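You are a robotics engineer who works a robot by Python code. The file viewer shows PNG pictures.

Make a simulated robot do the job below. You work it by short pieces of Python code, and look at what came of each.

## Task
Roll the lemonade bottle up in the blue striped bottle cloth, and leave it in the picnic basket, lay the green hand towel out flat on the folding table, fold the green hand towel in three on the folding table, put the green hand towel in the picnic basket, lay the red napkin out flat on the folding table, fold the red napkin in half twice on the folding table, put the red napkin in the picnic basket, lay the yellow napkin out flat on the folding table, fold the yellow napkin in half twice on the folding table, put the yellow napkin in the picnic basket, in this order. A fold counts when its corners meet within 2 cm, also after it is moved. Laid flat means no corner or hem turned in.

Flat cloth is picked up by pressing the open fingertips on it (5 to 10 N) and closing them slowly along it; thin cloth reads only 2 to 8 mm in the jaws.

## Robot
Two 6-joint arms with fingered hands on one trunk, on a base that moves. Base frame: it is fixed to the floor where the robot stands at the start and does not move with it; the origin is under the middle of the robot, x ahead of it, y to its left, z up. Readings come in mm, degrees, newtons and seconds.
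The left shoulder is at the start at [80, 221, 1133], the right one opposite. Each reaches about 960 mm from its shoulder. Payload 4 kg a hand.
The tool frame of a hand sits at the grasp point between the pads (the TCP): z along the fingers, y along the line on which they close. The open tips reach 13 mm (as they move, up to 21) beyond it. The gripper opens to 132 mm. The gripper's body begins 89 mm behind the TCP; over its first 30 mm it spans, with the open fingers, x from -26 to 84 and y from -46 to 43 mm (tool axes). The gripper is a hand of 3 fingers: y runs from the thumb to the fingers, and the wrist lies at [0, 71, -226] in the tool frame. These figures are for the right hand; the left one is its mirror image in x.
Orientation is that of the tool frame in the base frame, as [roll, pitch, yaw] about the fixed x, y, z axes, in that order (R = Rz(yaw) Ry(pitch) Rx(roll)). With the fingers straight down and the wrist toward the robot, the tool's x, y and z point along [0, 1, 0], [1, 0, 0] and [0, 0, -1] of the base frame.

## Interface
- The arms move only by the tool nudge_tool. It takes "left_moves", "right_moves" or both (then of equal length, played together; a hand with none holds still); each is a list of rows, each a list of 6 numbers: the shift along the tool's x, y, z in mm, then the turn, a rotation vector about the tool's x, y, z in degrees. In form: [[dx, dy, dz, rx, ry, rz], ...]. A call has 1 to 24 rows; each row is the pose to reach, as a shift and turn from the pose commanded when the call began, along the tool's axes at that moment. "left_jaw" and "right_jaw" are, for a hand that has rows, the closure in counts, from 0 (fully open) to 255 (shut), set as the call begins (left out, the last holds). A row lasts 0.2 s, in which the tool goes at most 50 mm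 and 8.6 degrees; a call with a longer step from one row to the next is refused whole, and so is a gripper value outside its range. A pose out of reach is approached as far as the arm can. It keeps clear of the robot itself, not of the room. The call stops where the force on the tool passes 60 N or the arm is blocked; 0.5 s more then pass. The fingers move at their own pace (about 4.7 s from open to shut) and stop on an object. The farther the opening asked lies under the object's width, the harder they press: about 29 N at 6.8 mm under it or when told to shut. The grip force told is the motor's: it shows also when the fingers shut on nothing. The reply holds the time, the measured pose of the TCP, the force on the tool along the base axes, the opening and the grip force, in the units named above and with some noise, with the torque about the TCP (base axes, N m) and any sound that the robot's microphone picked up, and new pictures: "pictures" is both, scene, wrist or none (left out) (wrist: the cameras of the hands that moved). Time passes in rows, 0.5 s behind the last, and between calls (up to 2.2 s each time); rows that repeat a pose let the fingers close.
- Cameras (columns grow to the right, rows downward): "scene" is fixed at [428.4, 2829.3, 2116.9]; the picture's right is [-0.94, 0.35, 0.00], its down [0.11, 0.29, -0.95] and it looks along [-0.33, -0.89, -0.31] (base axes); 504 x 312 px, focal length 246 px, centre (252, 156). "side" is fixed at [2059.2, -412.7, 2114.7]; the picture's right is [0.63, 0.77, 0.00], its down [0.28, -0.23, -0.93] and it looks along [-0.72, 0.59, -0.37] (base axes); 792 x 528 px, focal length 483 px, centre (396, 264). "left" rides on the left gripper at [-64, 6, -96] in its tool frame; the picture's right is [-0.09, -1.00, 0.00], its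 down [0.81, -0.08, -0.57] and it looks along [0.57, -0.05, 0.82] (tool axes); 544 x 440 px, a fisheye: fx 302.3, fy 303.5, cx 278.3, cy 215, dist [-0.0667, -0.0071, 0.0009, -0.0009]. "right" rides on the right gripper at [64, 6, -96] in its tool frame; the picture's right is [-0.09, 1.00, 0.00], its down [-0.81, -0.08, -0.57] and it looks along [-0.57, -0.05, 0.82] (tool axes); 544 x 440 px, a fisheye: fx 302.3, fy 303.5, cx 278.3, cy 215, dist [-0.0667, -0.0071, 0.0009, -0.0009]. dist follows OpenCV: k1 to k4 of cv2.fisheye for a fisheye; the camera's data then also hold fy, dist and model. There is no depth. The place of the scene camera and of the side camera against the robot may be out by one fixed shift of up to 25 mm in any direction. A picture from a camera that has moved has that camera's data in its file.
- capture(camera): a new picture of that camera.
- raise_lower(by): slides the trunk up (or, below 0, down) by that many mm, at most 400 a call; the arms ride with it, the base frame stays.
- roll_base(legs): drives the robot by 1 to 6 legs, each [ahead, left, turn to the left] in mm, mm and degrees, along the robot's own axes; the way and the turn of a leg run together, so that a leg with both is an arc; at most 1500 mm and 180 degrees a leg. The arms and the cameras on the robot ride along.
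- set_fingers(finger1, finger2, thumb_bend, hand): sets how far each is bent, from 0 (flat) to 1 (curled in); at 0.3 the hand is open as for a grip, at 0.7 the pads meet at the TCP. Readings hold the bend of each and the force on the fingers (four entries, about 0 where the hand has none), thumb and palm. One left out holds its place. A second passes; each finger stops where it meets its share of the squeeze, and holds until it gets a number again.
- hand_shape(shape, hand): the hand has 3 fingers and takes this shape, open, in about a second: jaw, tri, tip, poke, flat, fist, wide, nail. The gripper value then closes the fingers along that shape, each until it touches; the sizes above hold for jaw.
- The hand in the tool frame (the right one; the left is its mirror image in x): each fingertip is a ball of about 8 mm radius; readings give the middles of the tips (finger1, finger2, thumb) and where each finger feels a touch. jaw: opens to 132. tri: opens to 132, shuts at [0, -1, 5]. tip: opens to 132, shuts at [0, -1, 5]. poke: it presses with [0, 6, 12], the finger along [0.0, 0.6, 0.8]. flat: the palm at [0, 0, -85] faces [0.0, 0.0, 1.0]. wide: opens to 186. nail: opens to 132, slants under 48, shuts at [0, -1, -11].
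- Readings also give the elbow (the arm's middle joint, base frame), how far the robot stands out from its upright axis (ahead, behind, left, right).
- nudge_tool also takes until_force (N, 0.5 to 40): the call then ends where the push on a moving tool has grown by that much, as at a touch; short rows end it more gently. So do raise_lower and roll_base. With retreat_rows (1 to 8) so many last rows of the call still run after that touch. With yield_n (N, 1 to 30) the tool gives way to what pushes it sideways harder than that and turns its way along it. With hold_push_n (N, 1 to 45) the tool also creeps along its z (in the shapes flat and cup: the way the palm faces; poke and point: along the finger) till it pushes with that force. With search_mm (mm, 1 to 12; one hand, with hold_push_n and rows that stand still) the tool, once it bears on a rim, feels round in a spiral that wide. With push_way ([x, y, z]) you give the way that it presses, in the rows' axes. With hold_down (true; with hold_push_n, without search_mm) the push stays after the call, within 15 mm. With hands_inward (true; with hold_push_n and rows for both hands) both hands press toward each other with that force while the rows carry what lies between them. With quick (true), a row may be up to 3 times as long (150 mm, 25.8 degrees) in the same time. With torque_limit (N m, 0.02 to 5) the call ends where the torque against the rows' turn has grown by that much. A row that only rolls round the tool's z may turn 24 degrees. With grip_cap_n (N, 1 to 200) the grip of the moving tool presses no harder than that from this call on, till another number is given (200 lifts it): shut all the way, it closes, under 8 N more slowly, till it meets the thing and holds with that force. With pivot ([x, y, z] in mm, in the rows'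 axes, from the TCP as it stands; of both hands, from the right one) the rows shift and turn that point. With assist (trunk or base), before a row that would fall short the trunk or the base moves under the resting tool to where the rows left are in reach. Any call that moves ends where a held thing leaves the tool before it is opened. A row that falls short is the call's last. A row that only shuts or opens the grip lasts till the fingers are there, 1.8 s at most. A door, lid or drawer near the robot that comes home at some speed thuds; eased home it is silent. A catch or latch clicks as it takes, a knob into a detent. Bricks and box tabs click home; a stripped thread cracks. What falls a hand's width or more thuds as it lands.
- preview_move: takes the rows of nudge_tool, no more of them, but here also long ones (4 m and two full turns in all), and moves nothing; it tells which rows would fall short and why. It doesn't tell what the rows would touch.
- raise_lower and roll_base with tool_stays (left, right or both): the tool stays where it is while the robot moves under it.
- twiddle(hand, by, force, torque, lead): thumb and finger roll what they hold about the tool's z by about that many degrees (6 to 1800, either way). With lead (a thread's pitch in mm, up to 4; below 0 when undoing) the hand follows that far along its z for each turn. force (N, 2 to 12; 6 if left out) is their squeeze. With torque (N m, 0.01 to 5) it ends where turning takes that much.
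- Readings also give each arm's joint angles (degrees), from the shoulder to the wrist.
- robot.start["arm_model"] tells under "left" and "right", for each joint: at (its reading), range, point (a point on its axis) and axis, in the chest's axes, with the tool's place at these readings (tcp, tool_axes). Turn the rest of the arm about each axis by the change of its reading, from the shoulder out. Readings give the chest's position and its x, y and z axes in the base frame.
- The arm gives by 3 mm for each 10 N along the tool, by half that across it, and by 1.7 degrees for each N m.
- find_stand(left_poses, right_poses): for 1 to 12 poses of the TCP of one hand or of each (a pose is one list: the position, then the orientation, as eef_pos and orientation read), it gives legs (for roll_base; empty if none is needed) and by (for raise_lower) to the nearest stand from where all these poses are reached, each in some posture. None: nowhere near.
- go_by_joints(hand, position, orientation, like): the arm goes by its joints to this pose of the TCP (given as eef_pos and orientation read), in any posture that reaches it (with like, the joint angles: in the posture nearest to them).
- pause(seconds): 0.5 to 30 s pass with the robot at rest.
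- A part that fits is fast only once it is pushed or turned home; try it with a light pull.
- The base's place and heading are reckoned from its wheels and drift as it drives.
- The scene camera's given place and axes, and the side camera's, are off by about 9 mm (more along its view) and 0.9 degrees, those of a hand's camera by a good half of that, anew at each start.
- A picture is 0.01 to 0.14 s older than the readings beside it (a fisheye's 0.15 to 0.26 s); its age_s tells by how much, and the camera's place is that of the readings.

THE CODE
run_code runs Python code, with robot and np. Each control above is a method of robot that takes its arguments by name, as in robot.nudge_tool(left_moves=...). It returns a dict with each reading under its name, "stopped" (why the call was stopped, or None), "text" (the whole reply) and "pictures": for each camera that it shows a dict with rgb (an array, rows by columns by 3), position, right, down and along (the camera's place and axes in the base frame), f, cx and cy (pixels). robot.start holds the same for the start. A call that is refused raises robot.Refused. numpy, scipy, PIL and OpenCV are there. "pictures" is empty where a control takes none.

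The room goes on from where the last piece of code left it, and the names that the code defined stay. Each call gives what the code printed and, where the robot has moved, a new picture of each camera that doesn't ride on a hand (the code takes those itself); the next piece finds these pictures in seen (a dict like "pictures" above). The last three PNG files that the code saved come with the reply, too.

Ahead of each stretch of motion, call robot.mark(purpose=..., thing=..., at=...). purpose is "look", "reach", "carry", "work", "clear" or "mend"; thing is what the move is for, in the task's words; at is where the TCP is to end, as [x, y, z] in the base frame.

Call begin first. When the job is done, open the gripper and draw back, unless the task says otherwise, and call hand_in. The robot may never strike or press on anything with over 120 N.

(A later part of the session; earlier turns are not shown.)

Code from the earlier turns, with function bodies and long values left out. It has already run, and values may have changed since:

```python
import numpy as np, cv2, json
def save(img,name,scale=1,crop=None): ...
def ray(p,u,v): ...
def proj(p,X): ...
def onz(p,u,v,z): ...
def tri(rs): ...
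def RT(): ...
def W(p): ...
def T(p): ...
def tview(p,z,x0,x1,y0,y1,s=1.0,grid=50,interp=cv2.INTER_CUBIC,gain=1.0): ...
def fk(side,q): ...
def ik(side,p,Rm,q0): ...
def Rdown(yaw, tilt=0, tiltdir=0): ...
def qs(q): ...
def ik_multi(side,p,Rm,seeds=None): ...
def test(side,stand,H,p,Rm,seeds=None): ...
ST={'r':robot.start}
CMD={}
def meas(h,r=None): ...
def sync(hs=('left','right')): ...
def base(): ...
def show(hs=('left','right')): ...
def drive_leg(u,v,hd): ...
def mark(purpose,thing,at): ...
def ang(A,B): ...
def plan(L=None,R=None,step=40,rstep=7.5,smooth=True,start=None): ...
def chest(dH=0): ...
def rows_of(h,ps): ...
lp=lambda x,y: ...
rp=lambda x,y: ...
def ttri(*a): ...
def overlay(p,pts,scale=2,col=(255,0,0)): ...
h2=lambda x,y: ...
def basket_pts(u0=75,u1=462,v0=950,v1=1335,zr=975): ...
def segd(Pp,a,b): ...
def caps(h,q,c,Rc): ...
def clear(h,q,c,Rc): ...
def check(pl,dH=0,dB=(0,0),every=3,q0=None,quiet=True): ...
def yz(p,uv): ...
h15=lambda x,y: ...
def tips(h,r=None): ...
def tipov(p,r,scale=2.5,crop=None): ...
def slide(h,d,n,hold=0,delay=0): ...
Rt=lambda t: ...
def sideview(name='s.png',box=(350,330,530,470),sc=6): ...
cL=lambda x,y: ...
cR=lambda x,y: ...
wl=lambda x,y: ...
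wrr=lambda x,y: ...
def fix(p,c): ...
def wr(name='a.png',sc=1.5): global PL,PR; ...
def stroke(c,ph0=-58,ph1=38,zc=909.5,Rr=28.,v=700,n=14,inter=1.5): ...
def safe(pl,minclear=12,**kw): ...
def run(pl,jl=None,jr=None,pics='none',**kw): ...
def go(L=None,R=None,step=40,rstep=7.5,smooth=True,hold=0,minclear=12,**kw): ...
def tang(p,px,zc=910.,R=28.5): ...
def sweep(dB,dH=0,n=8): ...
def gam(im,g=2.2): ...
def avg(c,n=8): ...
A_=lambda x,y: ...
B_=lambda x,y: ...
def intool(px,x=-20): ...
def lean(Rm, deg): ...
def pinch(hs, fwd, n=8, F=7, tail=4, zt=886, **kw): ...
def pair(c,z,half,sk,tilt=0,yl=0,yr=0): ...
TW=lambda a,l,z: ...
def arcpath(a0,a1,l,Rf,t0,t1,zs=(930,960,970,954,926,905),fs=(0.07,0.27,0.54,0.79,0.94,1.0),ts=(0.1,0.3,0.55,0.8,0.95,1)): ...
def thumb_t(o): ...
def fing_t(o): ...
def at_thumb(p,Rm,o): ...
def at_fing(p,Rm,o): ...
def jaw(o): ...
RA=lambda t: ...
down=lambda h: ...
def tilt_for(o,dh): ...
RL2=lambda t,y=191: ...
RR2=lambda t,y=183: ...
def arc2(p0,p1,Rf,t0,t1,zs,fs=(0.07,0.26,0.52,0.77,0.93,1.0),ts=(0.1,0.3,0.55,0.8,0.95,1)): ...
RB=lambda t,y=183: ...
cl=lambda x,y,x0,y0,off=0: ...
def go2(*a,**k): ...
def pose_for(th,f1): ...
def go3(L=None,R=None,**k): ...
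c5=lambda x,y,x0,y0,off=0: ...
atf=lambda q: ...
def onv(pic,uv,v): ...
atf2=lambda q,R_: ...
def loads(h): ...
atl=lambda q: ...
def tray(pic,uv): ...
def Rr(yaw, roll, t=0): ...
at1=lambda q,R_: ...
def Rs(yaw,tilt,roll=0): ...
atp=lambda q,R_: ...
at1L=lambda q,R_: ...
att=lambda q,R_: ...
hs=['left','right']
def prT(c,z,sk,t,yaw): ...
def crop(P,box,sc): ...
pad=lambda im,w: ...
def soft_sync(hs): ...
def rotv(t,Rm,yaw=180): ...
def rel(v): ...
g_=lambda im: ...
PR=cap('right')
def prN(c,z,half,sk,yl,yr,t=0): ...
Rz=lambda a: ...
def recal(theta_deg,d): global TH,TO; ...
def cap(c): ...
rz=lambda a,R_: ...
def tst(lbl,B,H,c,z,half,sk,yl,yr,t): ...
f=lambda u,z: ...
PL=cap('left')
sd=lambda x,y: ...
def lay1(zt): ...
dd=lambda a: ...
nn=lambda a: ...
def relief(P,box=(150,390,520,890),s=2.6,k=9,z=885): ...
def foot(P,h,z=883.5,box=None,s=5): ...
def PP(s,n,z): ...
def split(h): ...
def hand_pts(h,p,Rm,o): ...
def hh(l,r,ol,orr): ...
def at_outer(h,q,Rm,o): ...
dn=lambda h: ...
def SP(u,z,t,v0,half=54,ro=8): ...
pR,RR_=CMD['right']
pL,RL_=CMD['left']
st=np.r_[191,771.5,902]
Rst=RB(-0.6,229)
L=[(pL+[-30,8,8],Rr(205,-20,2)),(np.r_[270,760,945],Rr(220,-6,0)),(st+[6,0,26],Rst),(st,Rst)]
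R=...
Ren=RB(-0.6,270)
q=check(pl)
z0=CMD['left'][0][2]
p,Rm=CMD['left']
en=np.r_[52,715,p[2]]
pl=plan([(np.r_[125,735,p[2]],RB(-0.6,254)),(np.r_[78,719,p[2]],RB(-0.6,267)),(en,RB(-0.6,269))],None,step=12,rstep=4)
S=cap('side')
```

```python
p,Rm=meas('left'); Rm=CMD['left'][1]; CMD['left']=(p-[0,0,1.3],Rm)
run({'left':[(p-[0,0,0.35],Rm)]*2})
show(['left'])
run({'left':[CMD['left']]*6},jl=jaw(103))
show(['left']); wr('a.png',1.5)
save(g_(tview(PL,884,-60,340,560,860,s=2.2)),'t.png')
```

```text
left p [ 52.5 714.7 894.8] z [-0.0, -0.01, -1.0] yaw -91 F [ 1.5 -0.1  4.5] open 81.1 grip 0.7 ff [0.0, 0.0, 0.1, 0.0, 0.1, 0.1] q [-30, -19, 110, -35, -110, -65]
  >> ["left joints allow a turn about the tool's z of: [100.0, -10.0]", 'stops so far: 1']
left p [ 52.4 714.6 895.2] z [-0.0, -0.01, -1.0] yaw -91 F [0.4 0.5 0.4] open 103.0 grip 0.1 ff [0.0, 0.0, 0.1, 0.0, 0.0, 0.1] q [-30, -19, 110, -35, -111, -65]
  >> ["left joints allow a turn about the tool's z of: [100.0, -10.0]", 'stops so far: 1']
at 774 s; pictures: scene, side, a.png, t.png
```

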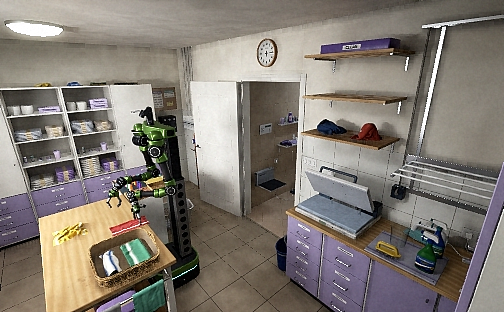

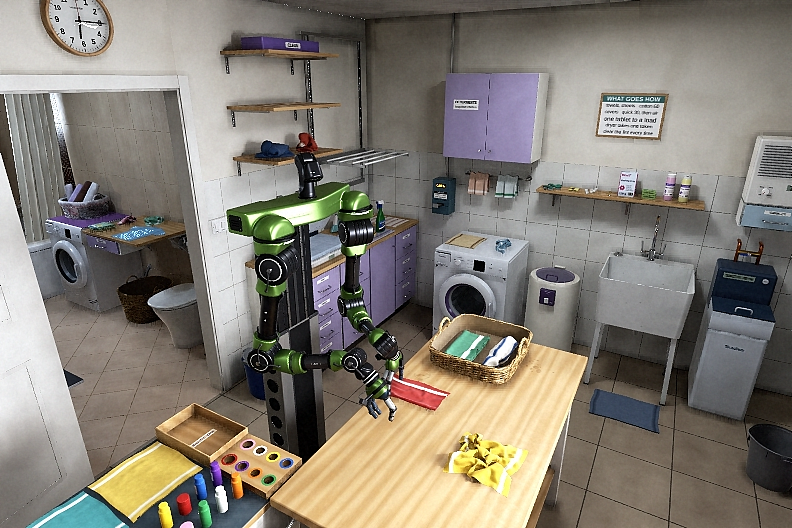

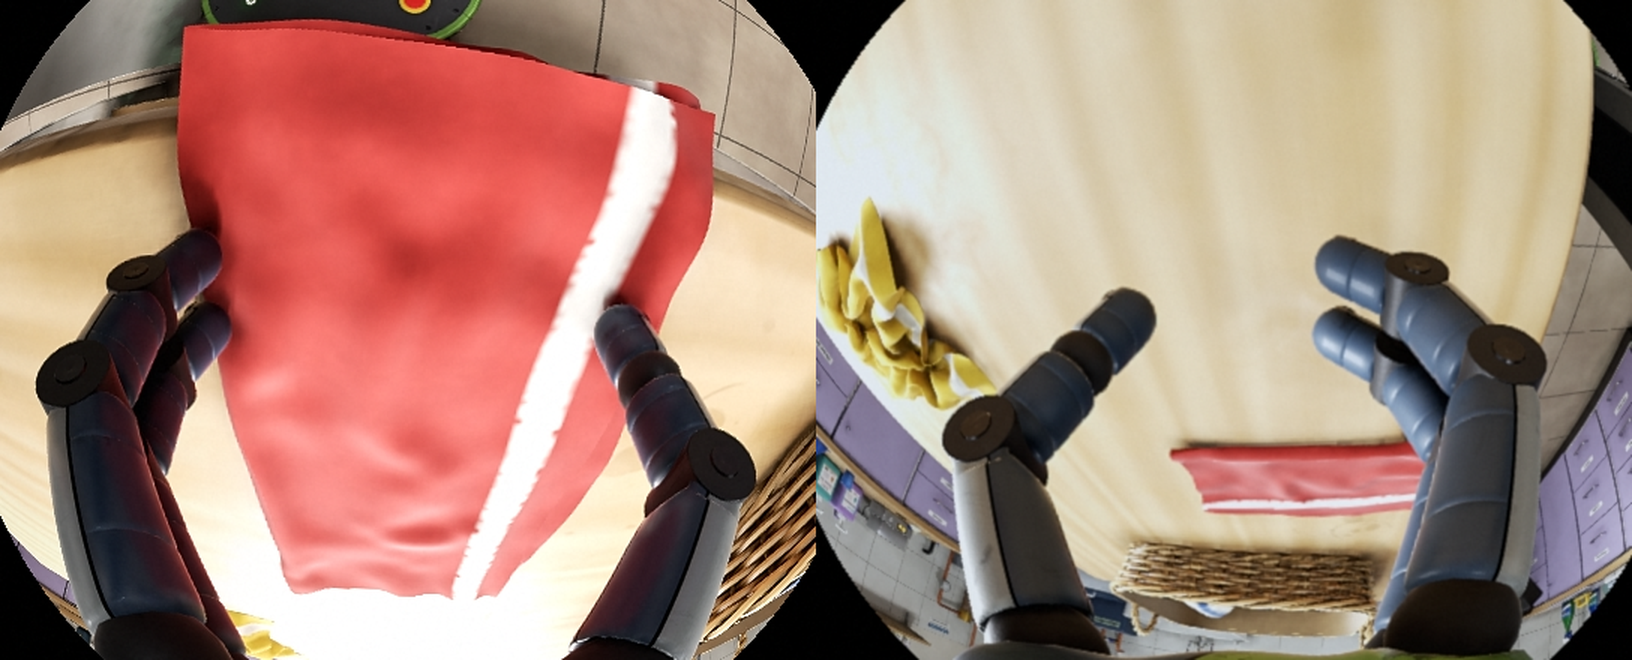

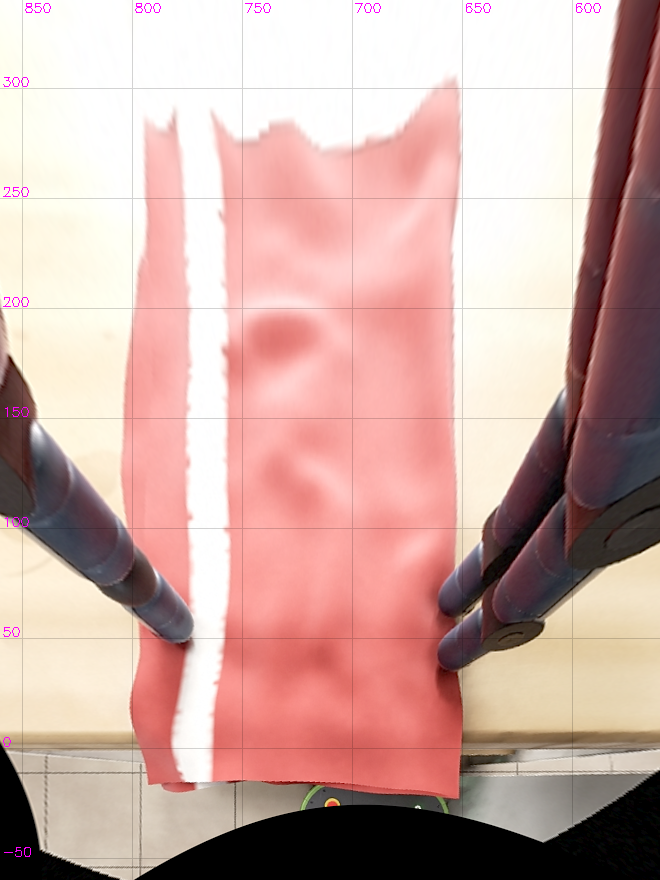

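```python
p,Rm=meas('left'); Rm=CMD['left'][1]; CMD['left']=(p-[0,0,0.1],Rm); p0=p-[0,0,0.8]
run({'left':[(p0,Rm),(p0+[-2,0,0],Rm),(p0+[-4,0,0],Rm),(p0+[-6,0,0],Rm)]}); show(['left'])
V0=724; Bn=(-332,V0,0.0)
bu,bv,bh=base()
def rel(P):  # pose wanted after the drive -> pose before it
    M=Rz(np.radians(bh-Bn[2])); q=M@(P[0]-[Bn[0],Bn[1],0])+[bu,bv,0]; return (q,M@P[1])
l,r=SP(-30,975,40,V0,half=55); l,r=rel(l),rel(r); print(l[0],r[0])
p,Rm=CMD['left']; pR,RR_=CMD['right']
L=[(p+[0,0,22],Rm),(np.r_[55,690,960],Rr(240,-4,8)),(np.r_[52,640,975],Rr(200,-8,25)),l]
R=[(pR+[-8,2,1],RR_),(np.r_[120,455,975],Rr(176,8,18)),(np.r_[70,480,975],Rr(177,8,30)),r]
pl=plan(L,R,step=[12,30,30,30]); check(pl,quiet=False)
def prev(pl):
    N=len(next(iter(pl.values()))); idx=sorted(set(np.round(np.linspace(0,N-1,min(N,24))).astype(int)))
    print(robot.preview_move(**{h+'_moves':rows_of(h,[ps[i] for i in idx]) for h,ps in pl.items()})['text'][:900])
prev(pl)
```

```text
left p [ 46.2 714.  894.6] z [-0.0, -0.01, -1.0] yaw -91 F [0.6 0.1 3.1] open 104.6 grip 0.1 ff [0.1, 0.0, 0.0, 0.0, 0.0, 0.1] q [-31, -20, 110, -35, -110, -65]
  >> ["left joints allow a turn about the tool's z of: [100.0, -10.0]", 'stops so far: 1']
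[ 46.7 608.4 975. ] [ 42.4 498.5 975. ]
left rows 16 worst 0.0@0 maxjump 5 end [-80, -36, 117, -83, -73, -77] clear 91 hand/table
  0 [ 46. 715. 906.] [-31, -19, 112, -35, -112, -66] e=0 elbow=[-242.  834. 1154.]
  3 [ 51. 706. 942.] [-38, -21, 118, -43, -110, -75] e=0 elbow=[-244.  850. 1157.]
  6 [ 55. 684. 963.] [-49, -24, 122, -51, -103, -83] e=0 elbow=[-240.  876. 1162.]
  9 [ 54. 660. 972.] [-61, -28, 123, -59, -94, -85] e=0 elbow=[-232.  913. 1171.]
  12 [ 51. 634. 975.] [-71, -32, 121, -68, -82, -84] e=0 elbow=[-216.  947. 1183.]
  15 [ 47. 608. 975.] [-80, -36, 117, -83, -73, -77] e=0 elbow=[-192.  976. 1196.]
right rows 16 worst 0.0@0 maxjump 7 end [-80, -37, 117, -83, -73, -76] clear 134 hand/table
  0 [167. 441. 976.] [-19, -19, 121, -14, -55, -151] e=0 elbow=[-264.  319. 1153.]
  3 [143. 447. 976.] [-24, -25, 123, -20, -49, -145] e=0 elbow=[-297.  299. 1164.]
  6 [112. 458. 975.] [-33, -32, 125, -37, -42, -128] e=0 elbow=[-326.  259. 1181.]
  9 [ 88. 470. 975.] [-45, -36, 124, -56, -45, -106] e=0 elbow=[-322.  215. 1194.]
  12 [ 65. 483. 975.] [-61, -38, 122, -73, -55, -88] e=0 elbow=[-288.  172. 1201.]
  15 [ 42. 498. 975.] [-80, -37, 117, -83, -73, -76] e=0 elbow=[-226.  153. 1199.]
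  arm-arm 38 fore/fore
every row is in reach
left fingertips at the last pose, as now bent (base frame): [[712.0, 595.0, 931.0], [719.0, 572.0, 933.0], [800.0, 617.0, 1011.0]]
right fingertips at the last pose, as now bent (base frame): [[778.0, 479.0, 945.0], [769.0, 501.0, 948.0], [817.0, 506.0, 987.0]]
at 775 s; pictures: scene, side
```

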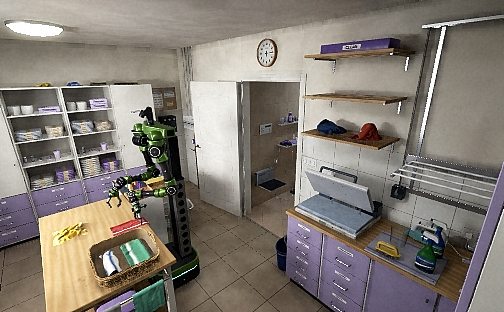

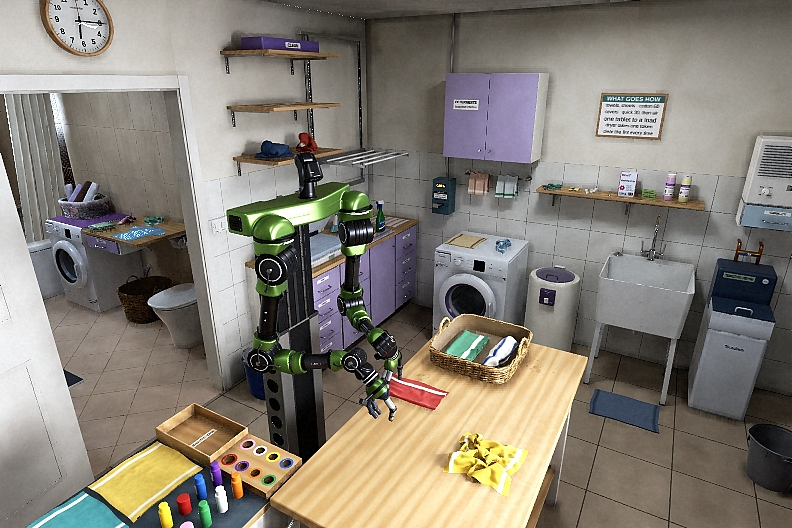

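```python
mark('reach','red napkin',np.r_[-30,V0+55,975])
safe(pl,-14)
run({h:pl[h][:2] for h in hs})
run({h:pl[h][2:] for h in hs},jl=jaw(62),jr=jaw(62))
ST['r']=robot.roll_base(legs=[drive_leg(*Bn)]); sync(); print(base()); show()
wr('a.png',1.5); S=cap('side'); S['rgb']=avg('side',8)
save(np.hstack([g_(tview(P,882,-60,340,590,860,s=1.8)) for P in(PL,PR,S)]),'t.png')
```

```text
left rows 16 worst 0.0@0 maxjump 5 end [-80, -36, 117, -83, -73, -77] clear 91 hand/table
right rows 16 worst 0.0@0 maxjump 7 end [-80, -37, 117, -83, -73, -76] clear 134 hand/table
  arm-arm 38 fore/fore
(np.float64(-328.8743568751879), np.float64(724.2949822100535), np.float64(0.21999999999999886))
left p [-30.3 779.4 974.5] z [0.64, -0.14, -0.76] yaw -180 F [ 0.7 -0.2  1.5] open 61.7 grip 0.1 ff [0.0, 0.1, 0.1, 0.1, 0.0, 0.0] q [-81, -36, 117, -83, -74, -76]
right p [-30.8 670.  970. ] z [0.64, 0.14, -0.75] yaw 180 F [ 0.7 -1.5 -2.1] open 61.9 grip 0.1 ff [0.0, 0.0, 0.0, 0.1, 0.1, 0.0] q [-82, -37, 116, -83, -74, -75]
  >> ['stops so far: 1']
at 781 s; pictures: scene, side, a.png, t.png
```

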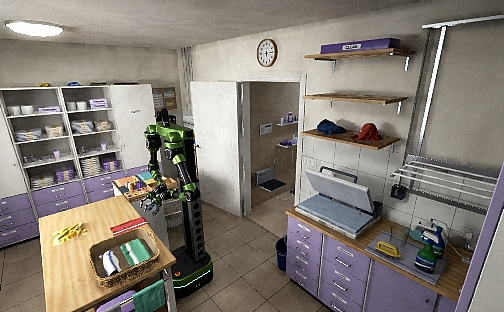

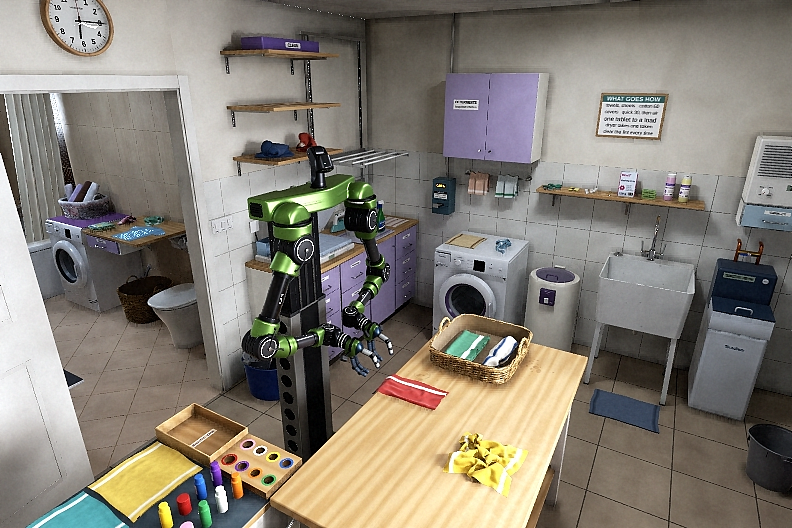

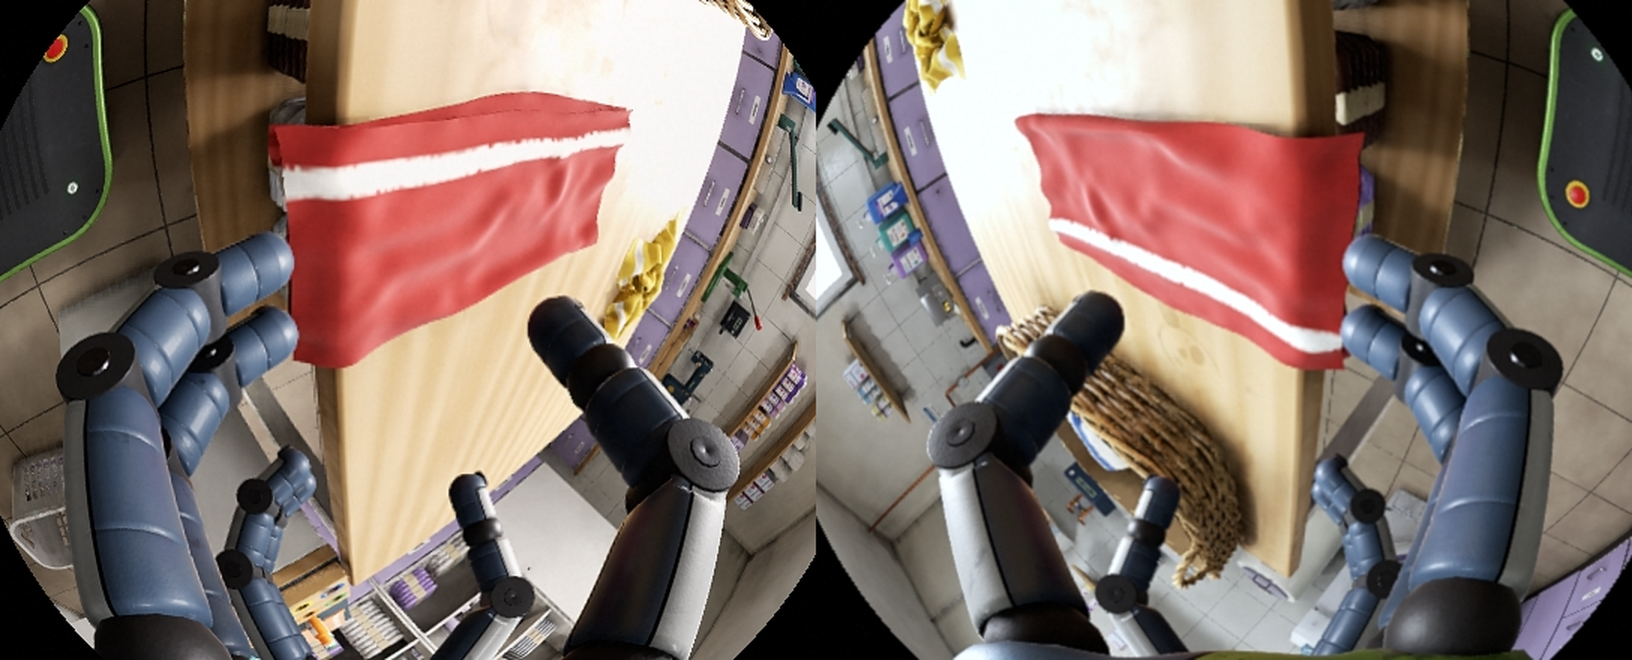

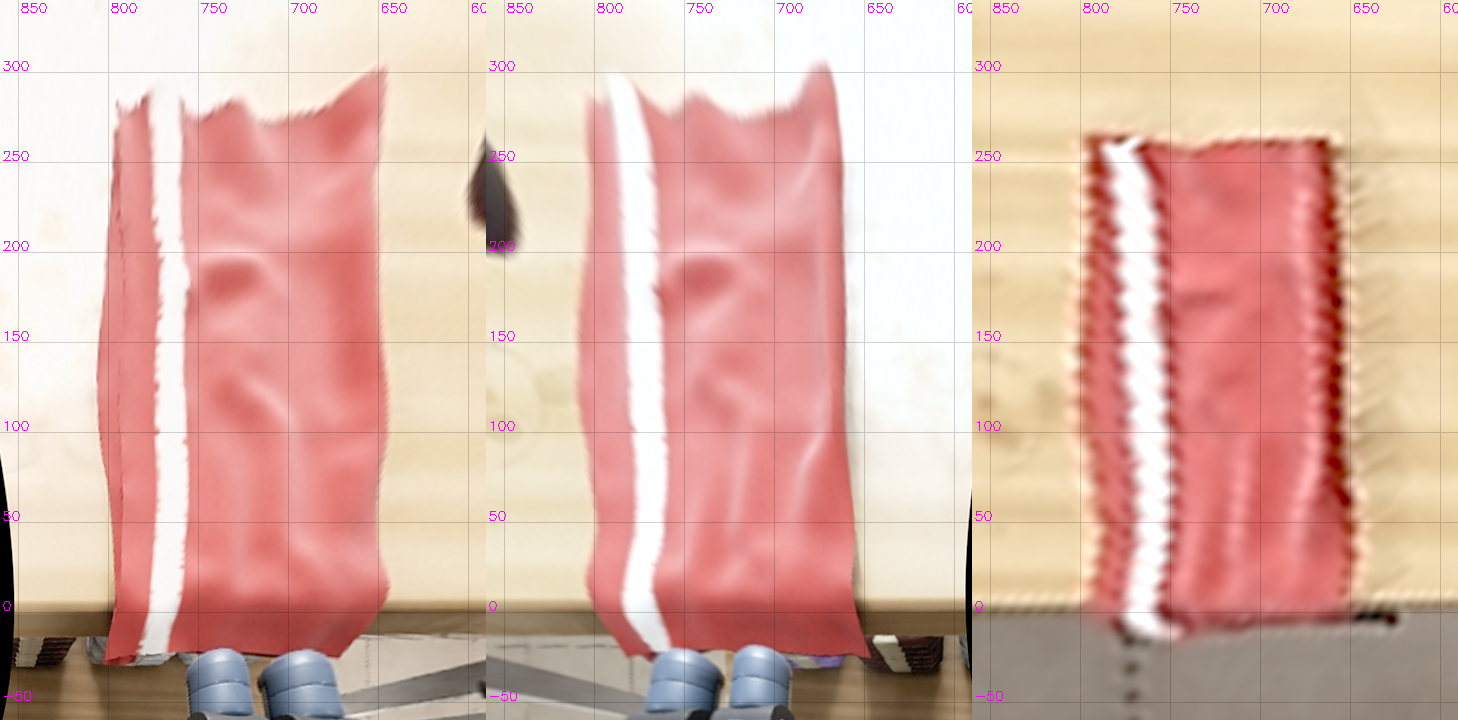

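```python
PL['rgb']=avg('left',5); PR['rgb']=avg('right',5)
save(np.hstack([g_(crop(PL,(160,60,260,260),5)),g_(crop(PR,(300,60,400,260),5))]),'b.png')
f=lambda x,y:(x/1.5-0.17,y/1.5-0.17); g=lambda x,y:((x-816)/1.5-0.17,y/1.5-0.17)
print('hem corner',ttri((PL,f(277,125)),(PR,g(1343,368))))
print('fold corner',ttri((PL,f(294,359)),(PR,g(1365,132))))
print('far hem corner',ttri((PL,f(631,110)),(PR,g(1053,232))))
print('far fold corner',ttri((PL,f(597,243)),(PR,g(1016,121))))
print(T(np.array(PL['position'])),T(np.array(PR['position'])))
```

```text
hem corner (array([-19.3, 797.6, 869.1]), array([0.6, 0.6]))
fold corner (array([-17.9, 652.6, 865.5]), array([0.1, 0.1]))
far hem corner (array([290.2, 793.4, 880.8]), array([2.5, 2.5]))
far fold corner (array([268.5, 664.2, 895.2]), array([1.1, 1.1]))
[ -89.8  857.1 1035.8] [ -93.6  587.9 1032.7]
at 781 s; pictures: b.png
```

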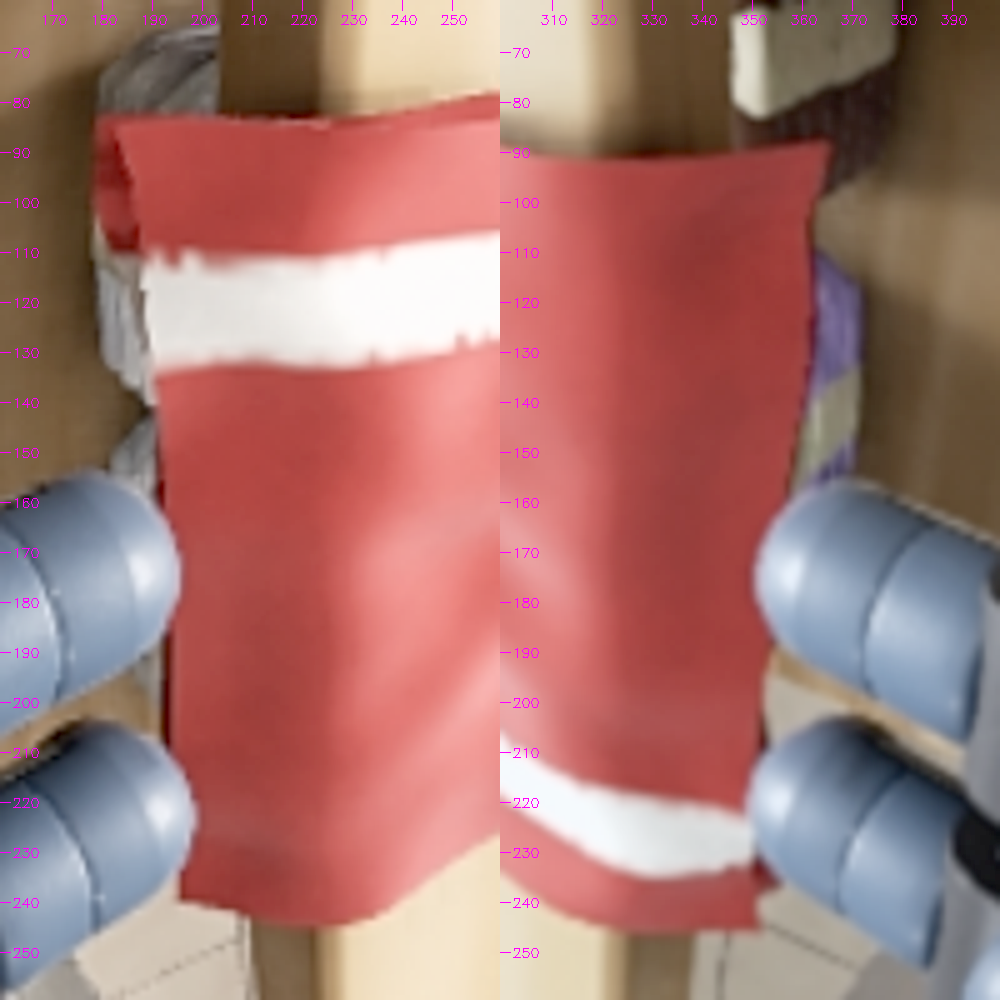

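```python
V0=725; HF=53.5
def SF(u,z,t,o,v0=None,half=None,ro=8):   # by the middle of the two fingertips
    v0=V0 if v0 is None else v0; half=HF if half is None else half
    out=[]
    for sg in(1,-1):
        Rm=rotv(t,Rr(180,-sg*ro)); out.append(at_fing((u,v0+sg*half,z),Rm,o))
    return out
W_=[SF(-50,890,44,70),SF(-40,852,45,70),SF(-26,845,45,70),SF(-12,845,45,70)]
L=[w[0] for w in W_]; R=[w[1] for w in W_]
pl=plan(L,R,step=[25,14,7,5]); safe(pl,-30); prev(pl)
mark('reach','red napkin',L[-1][0])
run(pl,jl=jaw(70),jr=jaw(70),until_force=6)
show(); print(tips('left').round(1),tips('right').round(1)); wr('a.png',1.5)
```

```text
left rows 10 worst 0.0@0 maxjump 7 end [-67, -28, 92, -99, -62, -57] clear 50 hand/table
right rows 10 worst 0.0@0 maxjump 6 end [-67, -28, 92, -99, -62, -57] clear 50 hand/table
  arm-arm 44 hand/hand
every row is in reach
left fingertips at the last pose, as now bent (base frame): [[633.0, 744.0, 846.0], [641.0, 721.0, 848.0], [687.0, 755.0, 904.0]]
right fingertips at the last pose, as now bent (base frame): [[685.0, 624.0, 846.0], [674.0, 645.0, 848.0], [730.0, 656.0, 904.0]]
left p [ 15.1 778.3 878.3] z [0.7, -0.13, -0.7] yaw 180 F [ 0.8 -0.6  1.3] open 69.2 grip 0.0 ff [0.0, 0.0, 0.1, 0.1, 0.0, 0.0] q [-68, -28, 92, -98, -62, -58]
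right p [ 15.9 669.6 878.2] z [0.7, 0.14, -0.7] yaw 180 F [ 0.  -1.2 -1.8] open 69.1 grip 0.0 ff [0.0, 0.0, 0.1, 0.0, 0.1, 0.0] q [-67, -28, 92, -99, -62, -57]
  >> ["left joints allow a turn about the tool's z of: [50.0, -280.0]", "right joints allow a turn about the tool's z of: [280.0, -50.0]", 'stops so far: 1']
[[-10.5 789.4 844.1]
 [-12.  765.9 845.9]
 [ 49.7 777.4 906.6]] [[ -9.1 658.1 843.7]
 [-11.2 681.5 846.3]
 [ 49.3 670.2 906.8]]
at 787 s; pictures: scene, side, a.png
```

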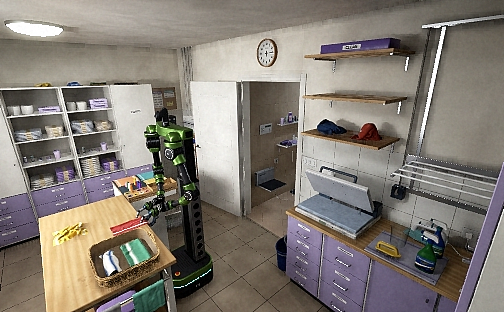

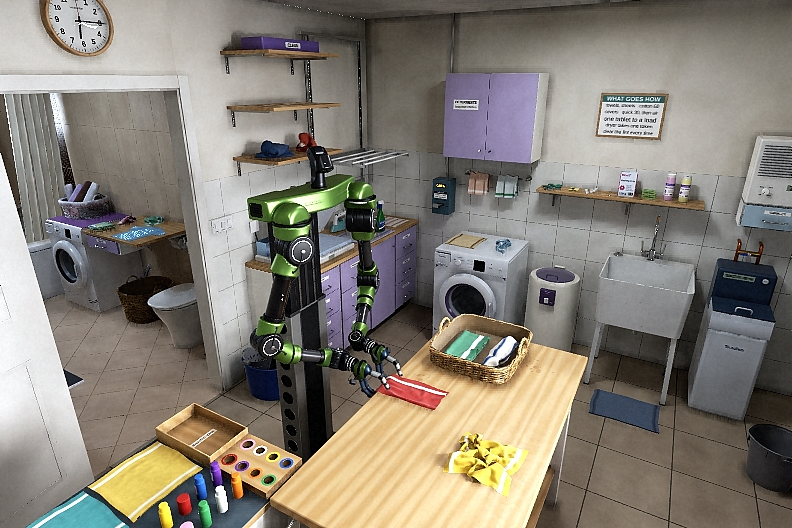

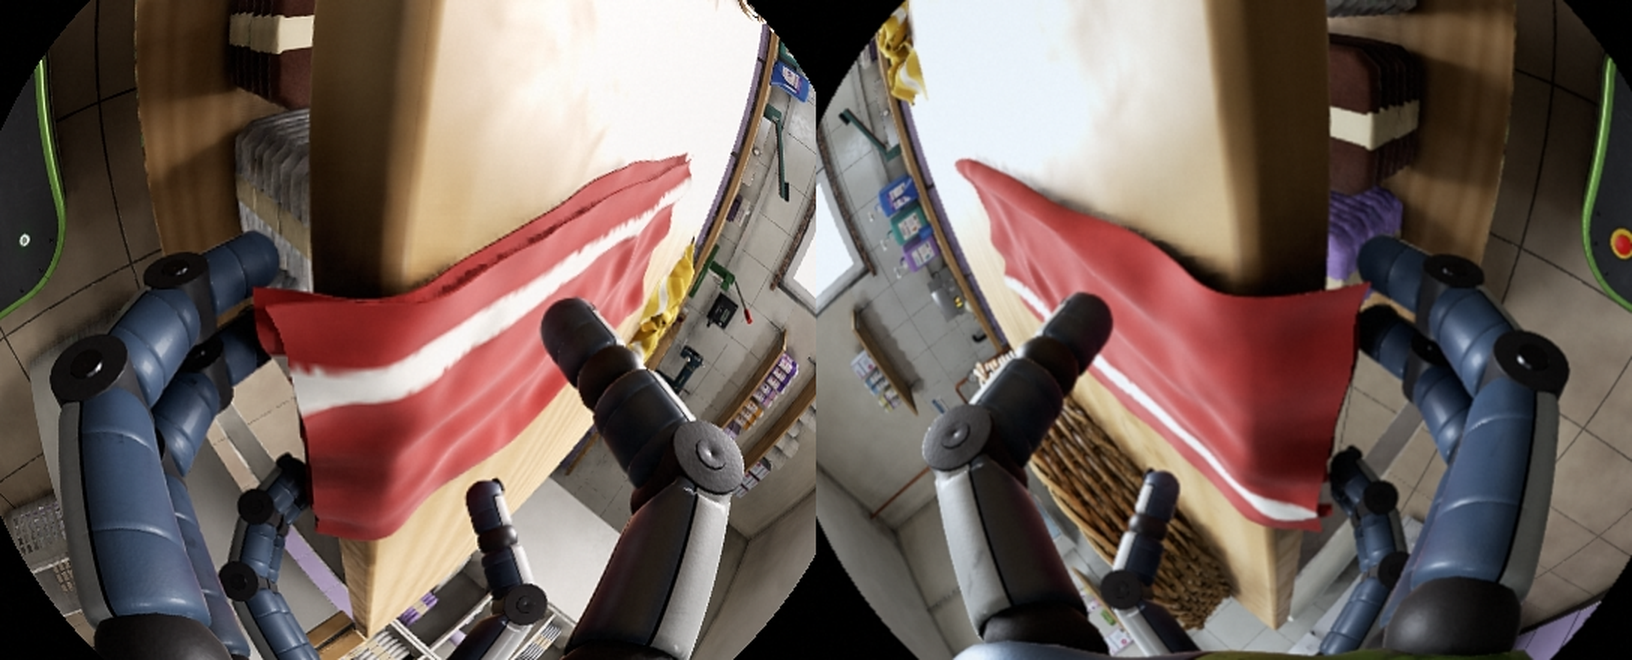

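```python
w=SF(-12,877,45,70)
mark('reach','red napkin',w[0][0])
go([w[0]],[w[1]],step=6,minclear=-30)
show(); print(tips('left').round(1),tips('right').round(1)); wr('a.png',1.5)
```

```text
left rows 6 worst 0.0@5 maxjump 1 end [-67, -31, 99, -96, -61, -63] clear 55 hand/table
right rows 6 worst 0.0@3 maxjump 1 end [-68, -31, 99, -96, -62, -63] clear 55 hand/table
  arm-arm 44 hand/hand
left p [ 14.6 778.1 910.4] z [0.7, -0.14, -0.71] yaw 180 F [ 0.7 -0.5  1.4] open 69.2 grip 0.1 ff [0.0, 0.0, 0.0, 0.0, 0.0, 0.0] q [-68, -31, 100, -96, -62, -63]
right p [ 16.  669.1 909.5] z [0.7, 0.14, -0.7] yaw 180 F [ 0.6 -1.4 -2.3] open 69.1 grip 0.1 ff [0.0, 0.0, 0.0, 0.1, 0.1, 0.0] q [-67, -31, 99, -96, -61, -63]
  >> ["left joints allow a turn about the tool's z of: [50.0, -290.0]", "right joints allow a turn about the tool's z of: [290.0, -50.0]", 'stops so far: 1']
[[-11.  789.4 876.3]
 [-12.6 765.9 878.1]
 [ 49.3 777.2 938.6]] [[ -9.  657.6 875. ]
 [-11.1 681.1 877.6]
 [ 49.5 669.7 938. ]]
at 789 s; pictures: scene, side, a.png
```

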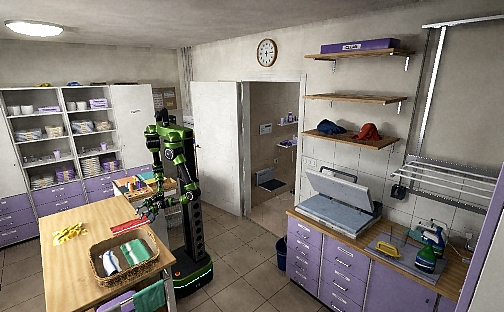

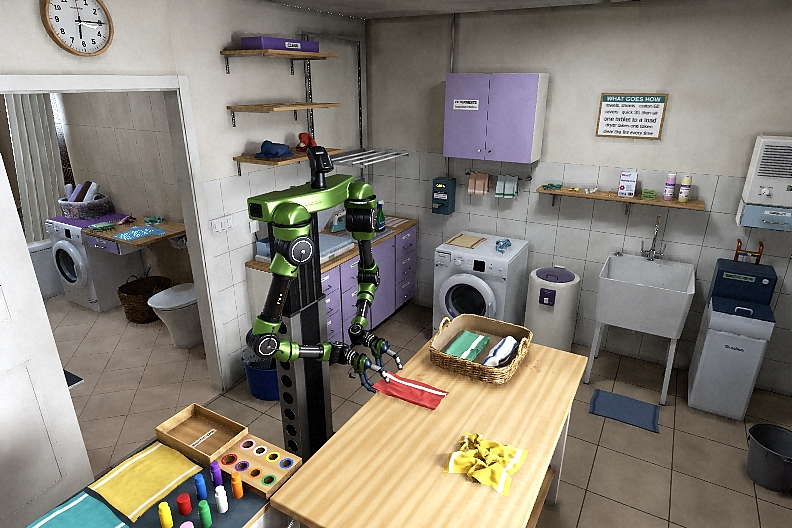

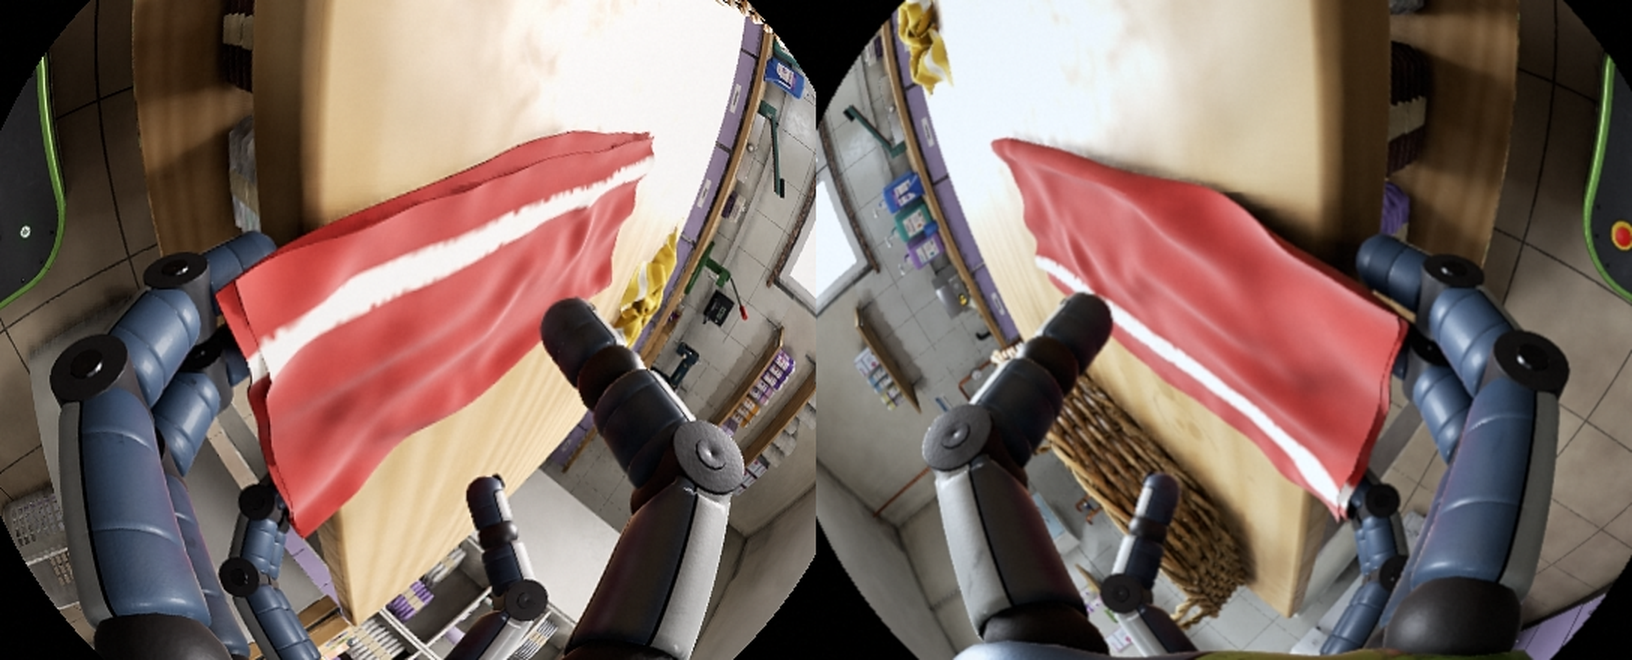

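```python
print('hem top',ttri((PL,f(235,283)),(PR,g(1339,521))))
print('hem bottom',ttri((PL,f(217,290)),(PR,g(1347,521))))
print('fold corner',ttri((PL,f(299,537)),(PR,g(1403,320))))
save(np.hstack([g_(crop(PL,(130,130,250,380),4)),g_(crop(PR,(300,130,420,380),4))]),'b.png')
```

```text
hem top (array([-22.5, 794.7, 890.9]), array([0.6, 0.6]))
hem bottom (array([-26.1, 793.4, 889. ]), array([0.9, 0.9]))
fold corner (array([-26.8, 654.7, 896.9]), array([0.3, 0.3]))
at 789 s; pictures: b.png
```

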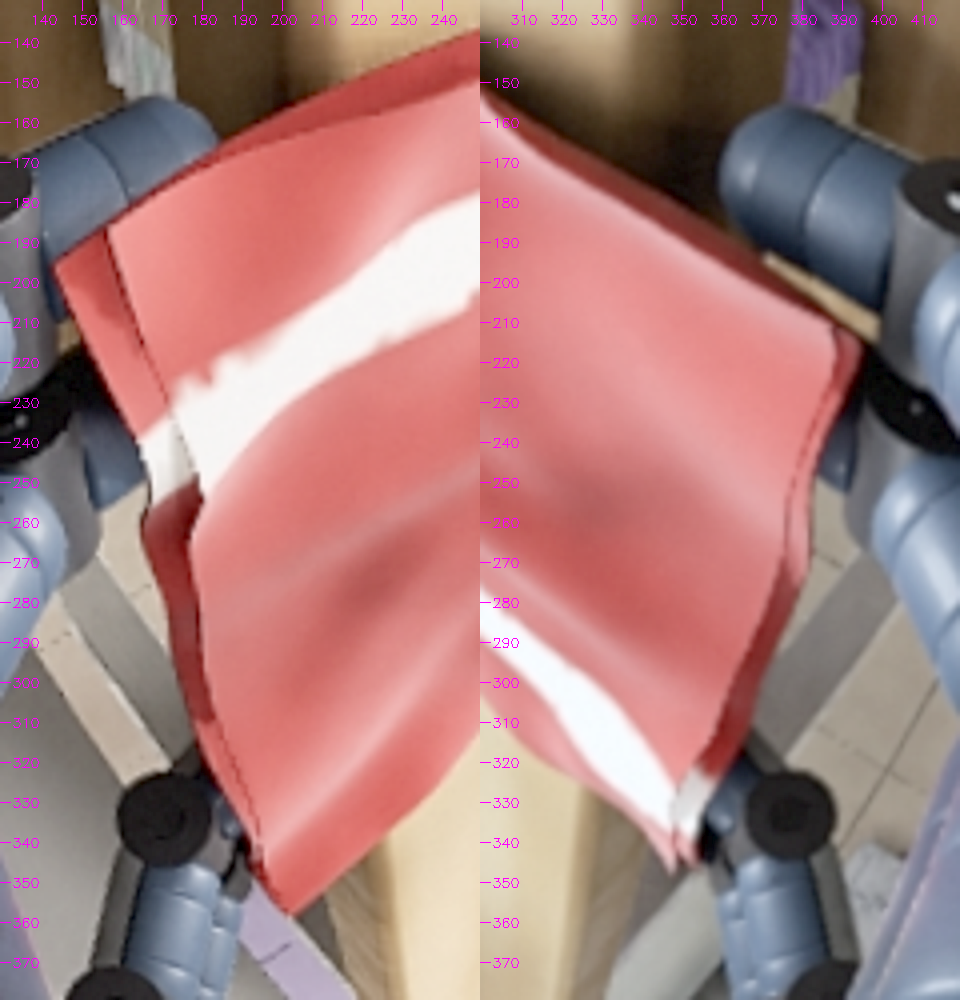

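```python
V0=725; HF=52.5
n=12; pl={'left':[],'right':[]}
for k in range(1,n+1):
    o=69-(69+5)*min(1,(k+1)/(n+1)); w=SF(-12,877+6*k/n,45,o)
    pl['left'].append(w[0]); pl['right'].append(w[1])
for h in hs: pl[h]+=[pl[h][-1]]*4
run(safe(pl,-30),jl=255,jr=255,grip_cap_n=14)
show(); print(tips('left').round(1),tips('right').round(1)); wr('a.png',1.5)
```

```text
left rows 16 worst 0.0@5 maxjump 1 end [-78, -30, 95, -94, -71, -60] clear 76 hand/table
right rows 16 worst 0.0@2 maxjump 2 end [-78, -30, 95, -93, -72, -60] clear 76 hand/table
  arm-arm 42 hand/hand
left p [-11.6 776.2 889.7] z [0.7, -0.14, -0.7] yaw 180 F [ 1.8 -2.1  1.8] open 0.0 grip 14.1 ff [0.0, 0.0, 0.0, 0.1, 0.1, 0.1] q [-78, -30, 95, -93, -71, -60]
right p [-10.7 671.1 889.5] z [0.7, 0.14, -0.7] yaw 180 F [ 0.9  0.3 -0.9] open 0.0 grip 13.9 ff [0.0, 0.0, 0.1, 0.0, 0.0, 0.0] q [-78, -30, 95, -93, -71, -60]
  >> ["left joints allow a turn about the tool's z of: [60.0, -280.0]", "right joints allow a turn about the tool's z of: [280.0, -60.0]", 'stops so far: 1']
[[ -9.8 787.3 881.1]
 [-10.5 763.  882.9]
 [ -3.  775.6 891.4]] [[-10.4 660.  879.6]
 [-11.6 684.1 881. ]
 [ -2.6 672.2 889.5]]
at 793 s; pictures: scene, side, a.png
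```

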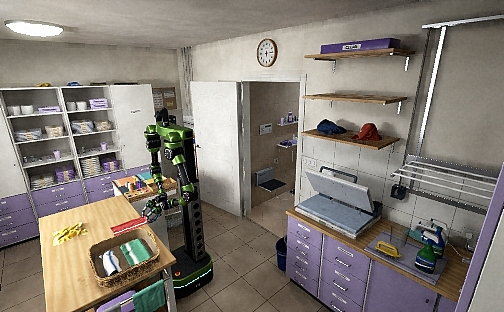

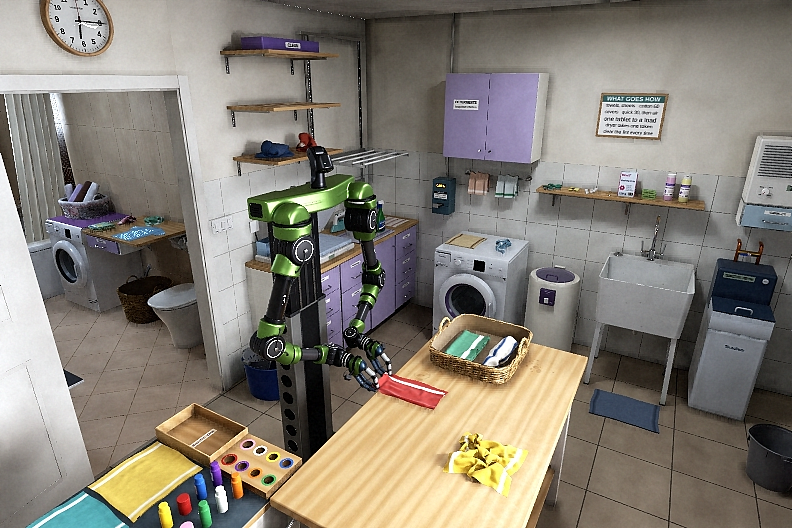

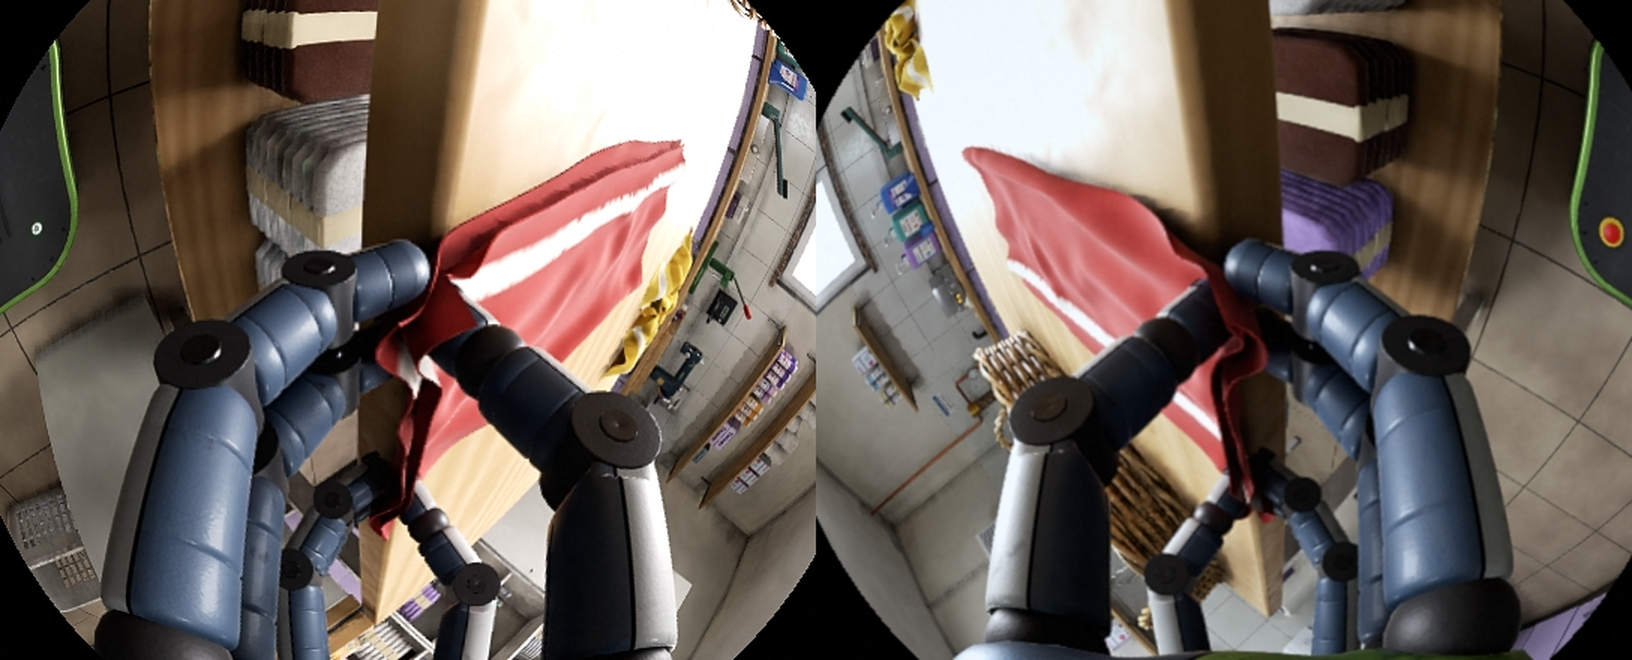

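```python
def SC(u,z,t,v0=None,half=None,ro=8,sk=0):  # by the contact point of the shut pads
    v0=V0 if v0 is None else v0; half=HF if half is None else half; out=[]
    for sg in(1,-1):
        Rm=Rz(np.radians(sk))@rotv(t,Rr(180,-sg*ro)); q=np.r_[np.array([u,v0])+sg*half*nn(sk),z]; out.append((q-Rm@[0,0,5.],Rm))
    return out
Wp=[SC(-6,900,44),SC(12,935,36),SC(49,986,22),SC(126,1019,0),SC(194,984,-18),SC(230,940,-26)]
L=[w[0] for w in Wp]; R=[w[1] for w in Wp]
pl=plan(L,R,step=[7,16,22,22,22,18]); safe(pl,-30); prev(pl)
mark('work','red napkin',L[-1][0])
try: run(pl)
except RuntimeError as e: print(e)
show(); wr('a.png',1.5); S=cap('side'); S['rgb']=avg('side',8); save(S['rgb'],'s.png',10,(385,355,465,425))
save(np.hstack([g_(tview(P,885,90,340,610,840,s=3)) for P in(PL,PR)]),'t.png')
```

```text
left rows 18 worst 0.0@16 maxjump 16 end [-15, 25, 68, 2, -78, -161] clear 80 cam/basket
right rows 18 worst 0.0@13 maxjump 16 end [-15, 25, 69, 2, -78, -161] clear 80 hand/table
  arm-arm 42 hand/hand
every row is in reach
left fingertips at the last pose, as now bent (base frame): [[847.0, 835.0, 940.0], [858.0, 814.0, 941.0], [863.0, 829.0, 937.0]]
right fingertips at the last pose, as now bent (base frame): [[897.0, 716.0, 940.0], [889.0, 739.0, 942.0], [904.0, 732.0, 936.0]]
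left p [232.5 776.4 944. ] z [-0.44, -0.14, -0.89] yaw -180 F [-1.7 -2.1 -0.1] open 0.0 grip 13.8 ff [0.0, 0.0, 0.0, 0.0, 0.0, 0.0] q [-15, 24, 70, 2, -78, -161]
right p [234.1 671.1 944.2] z [-0.44, 0.14, -0.89] yaw -180 F [-0.3  3.8  1.6] open 0.0 grip 14.0 ff [0.1, 0.0, 0.0, 0.0, 0.1, 0.0] q [-15, 24, 69, 3, -78, -161]
  >> ["left joints allow a turn about the tool's z of: [10.0, -90.0]", "right joints allow a turn about the tool's z of: [90.0, -10.0]", 'stops so far: 1']
at 797 s; pictures: scene, side, a.png, s.png, t.png
```

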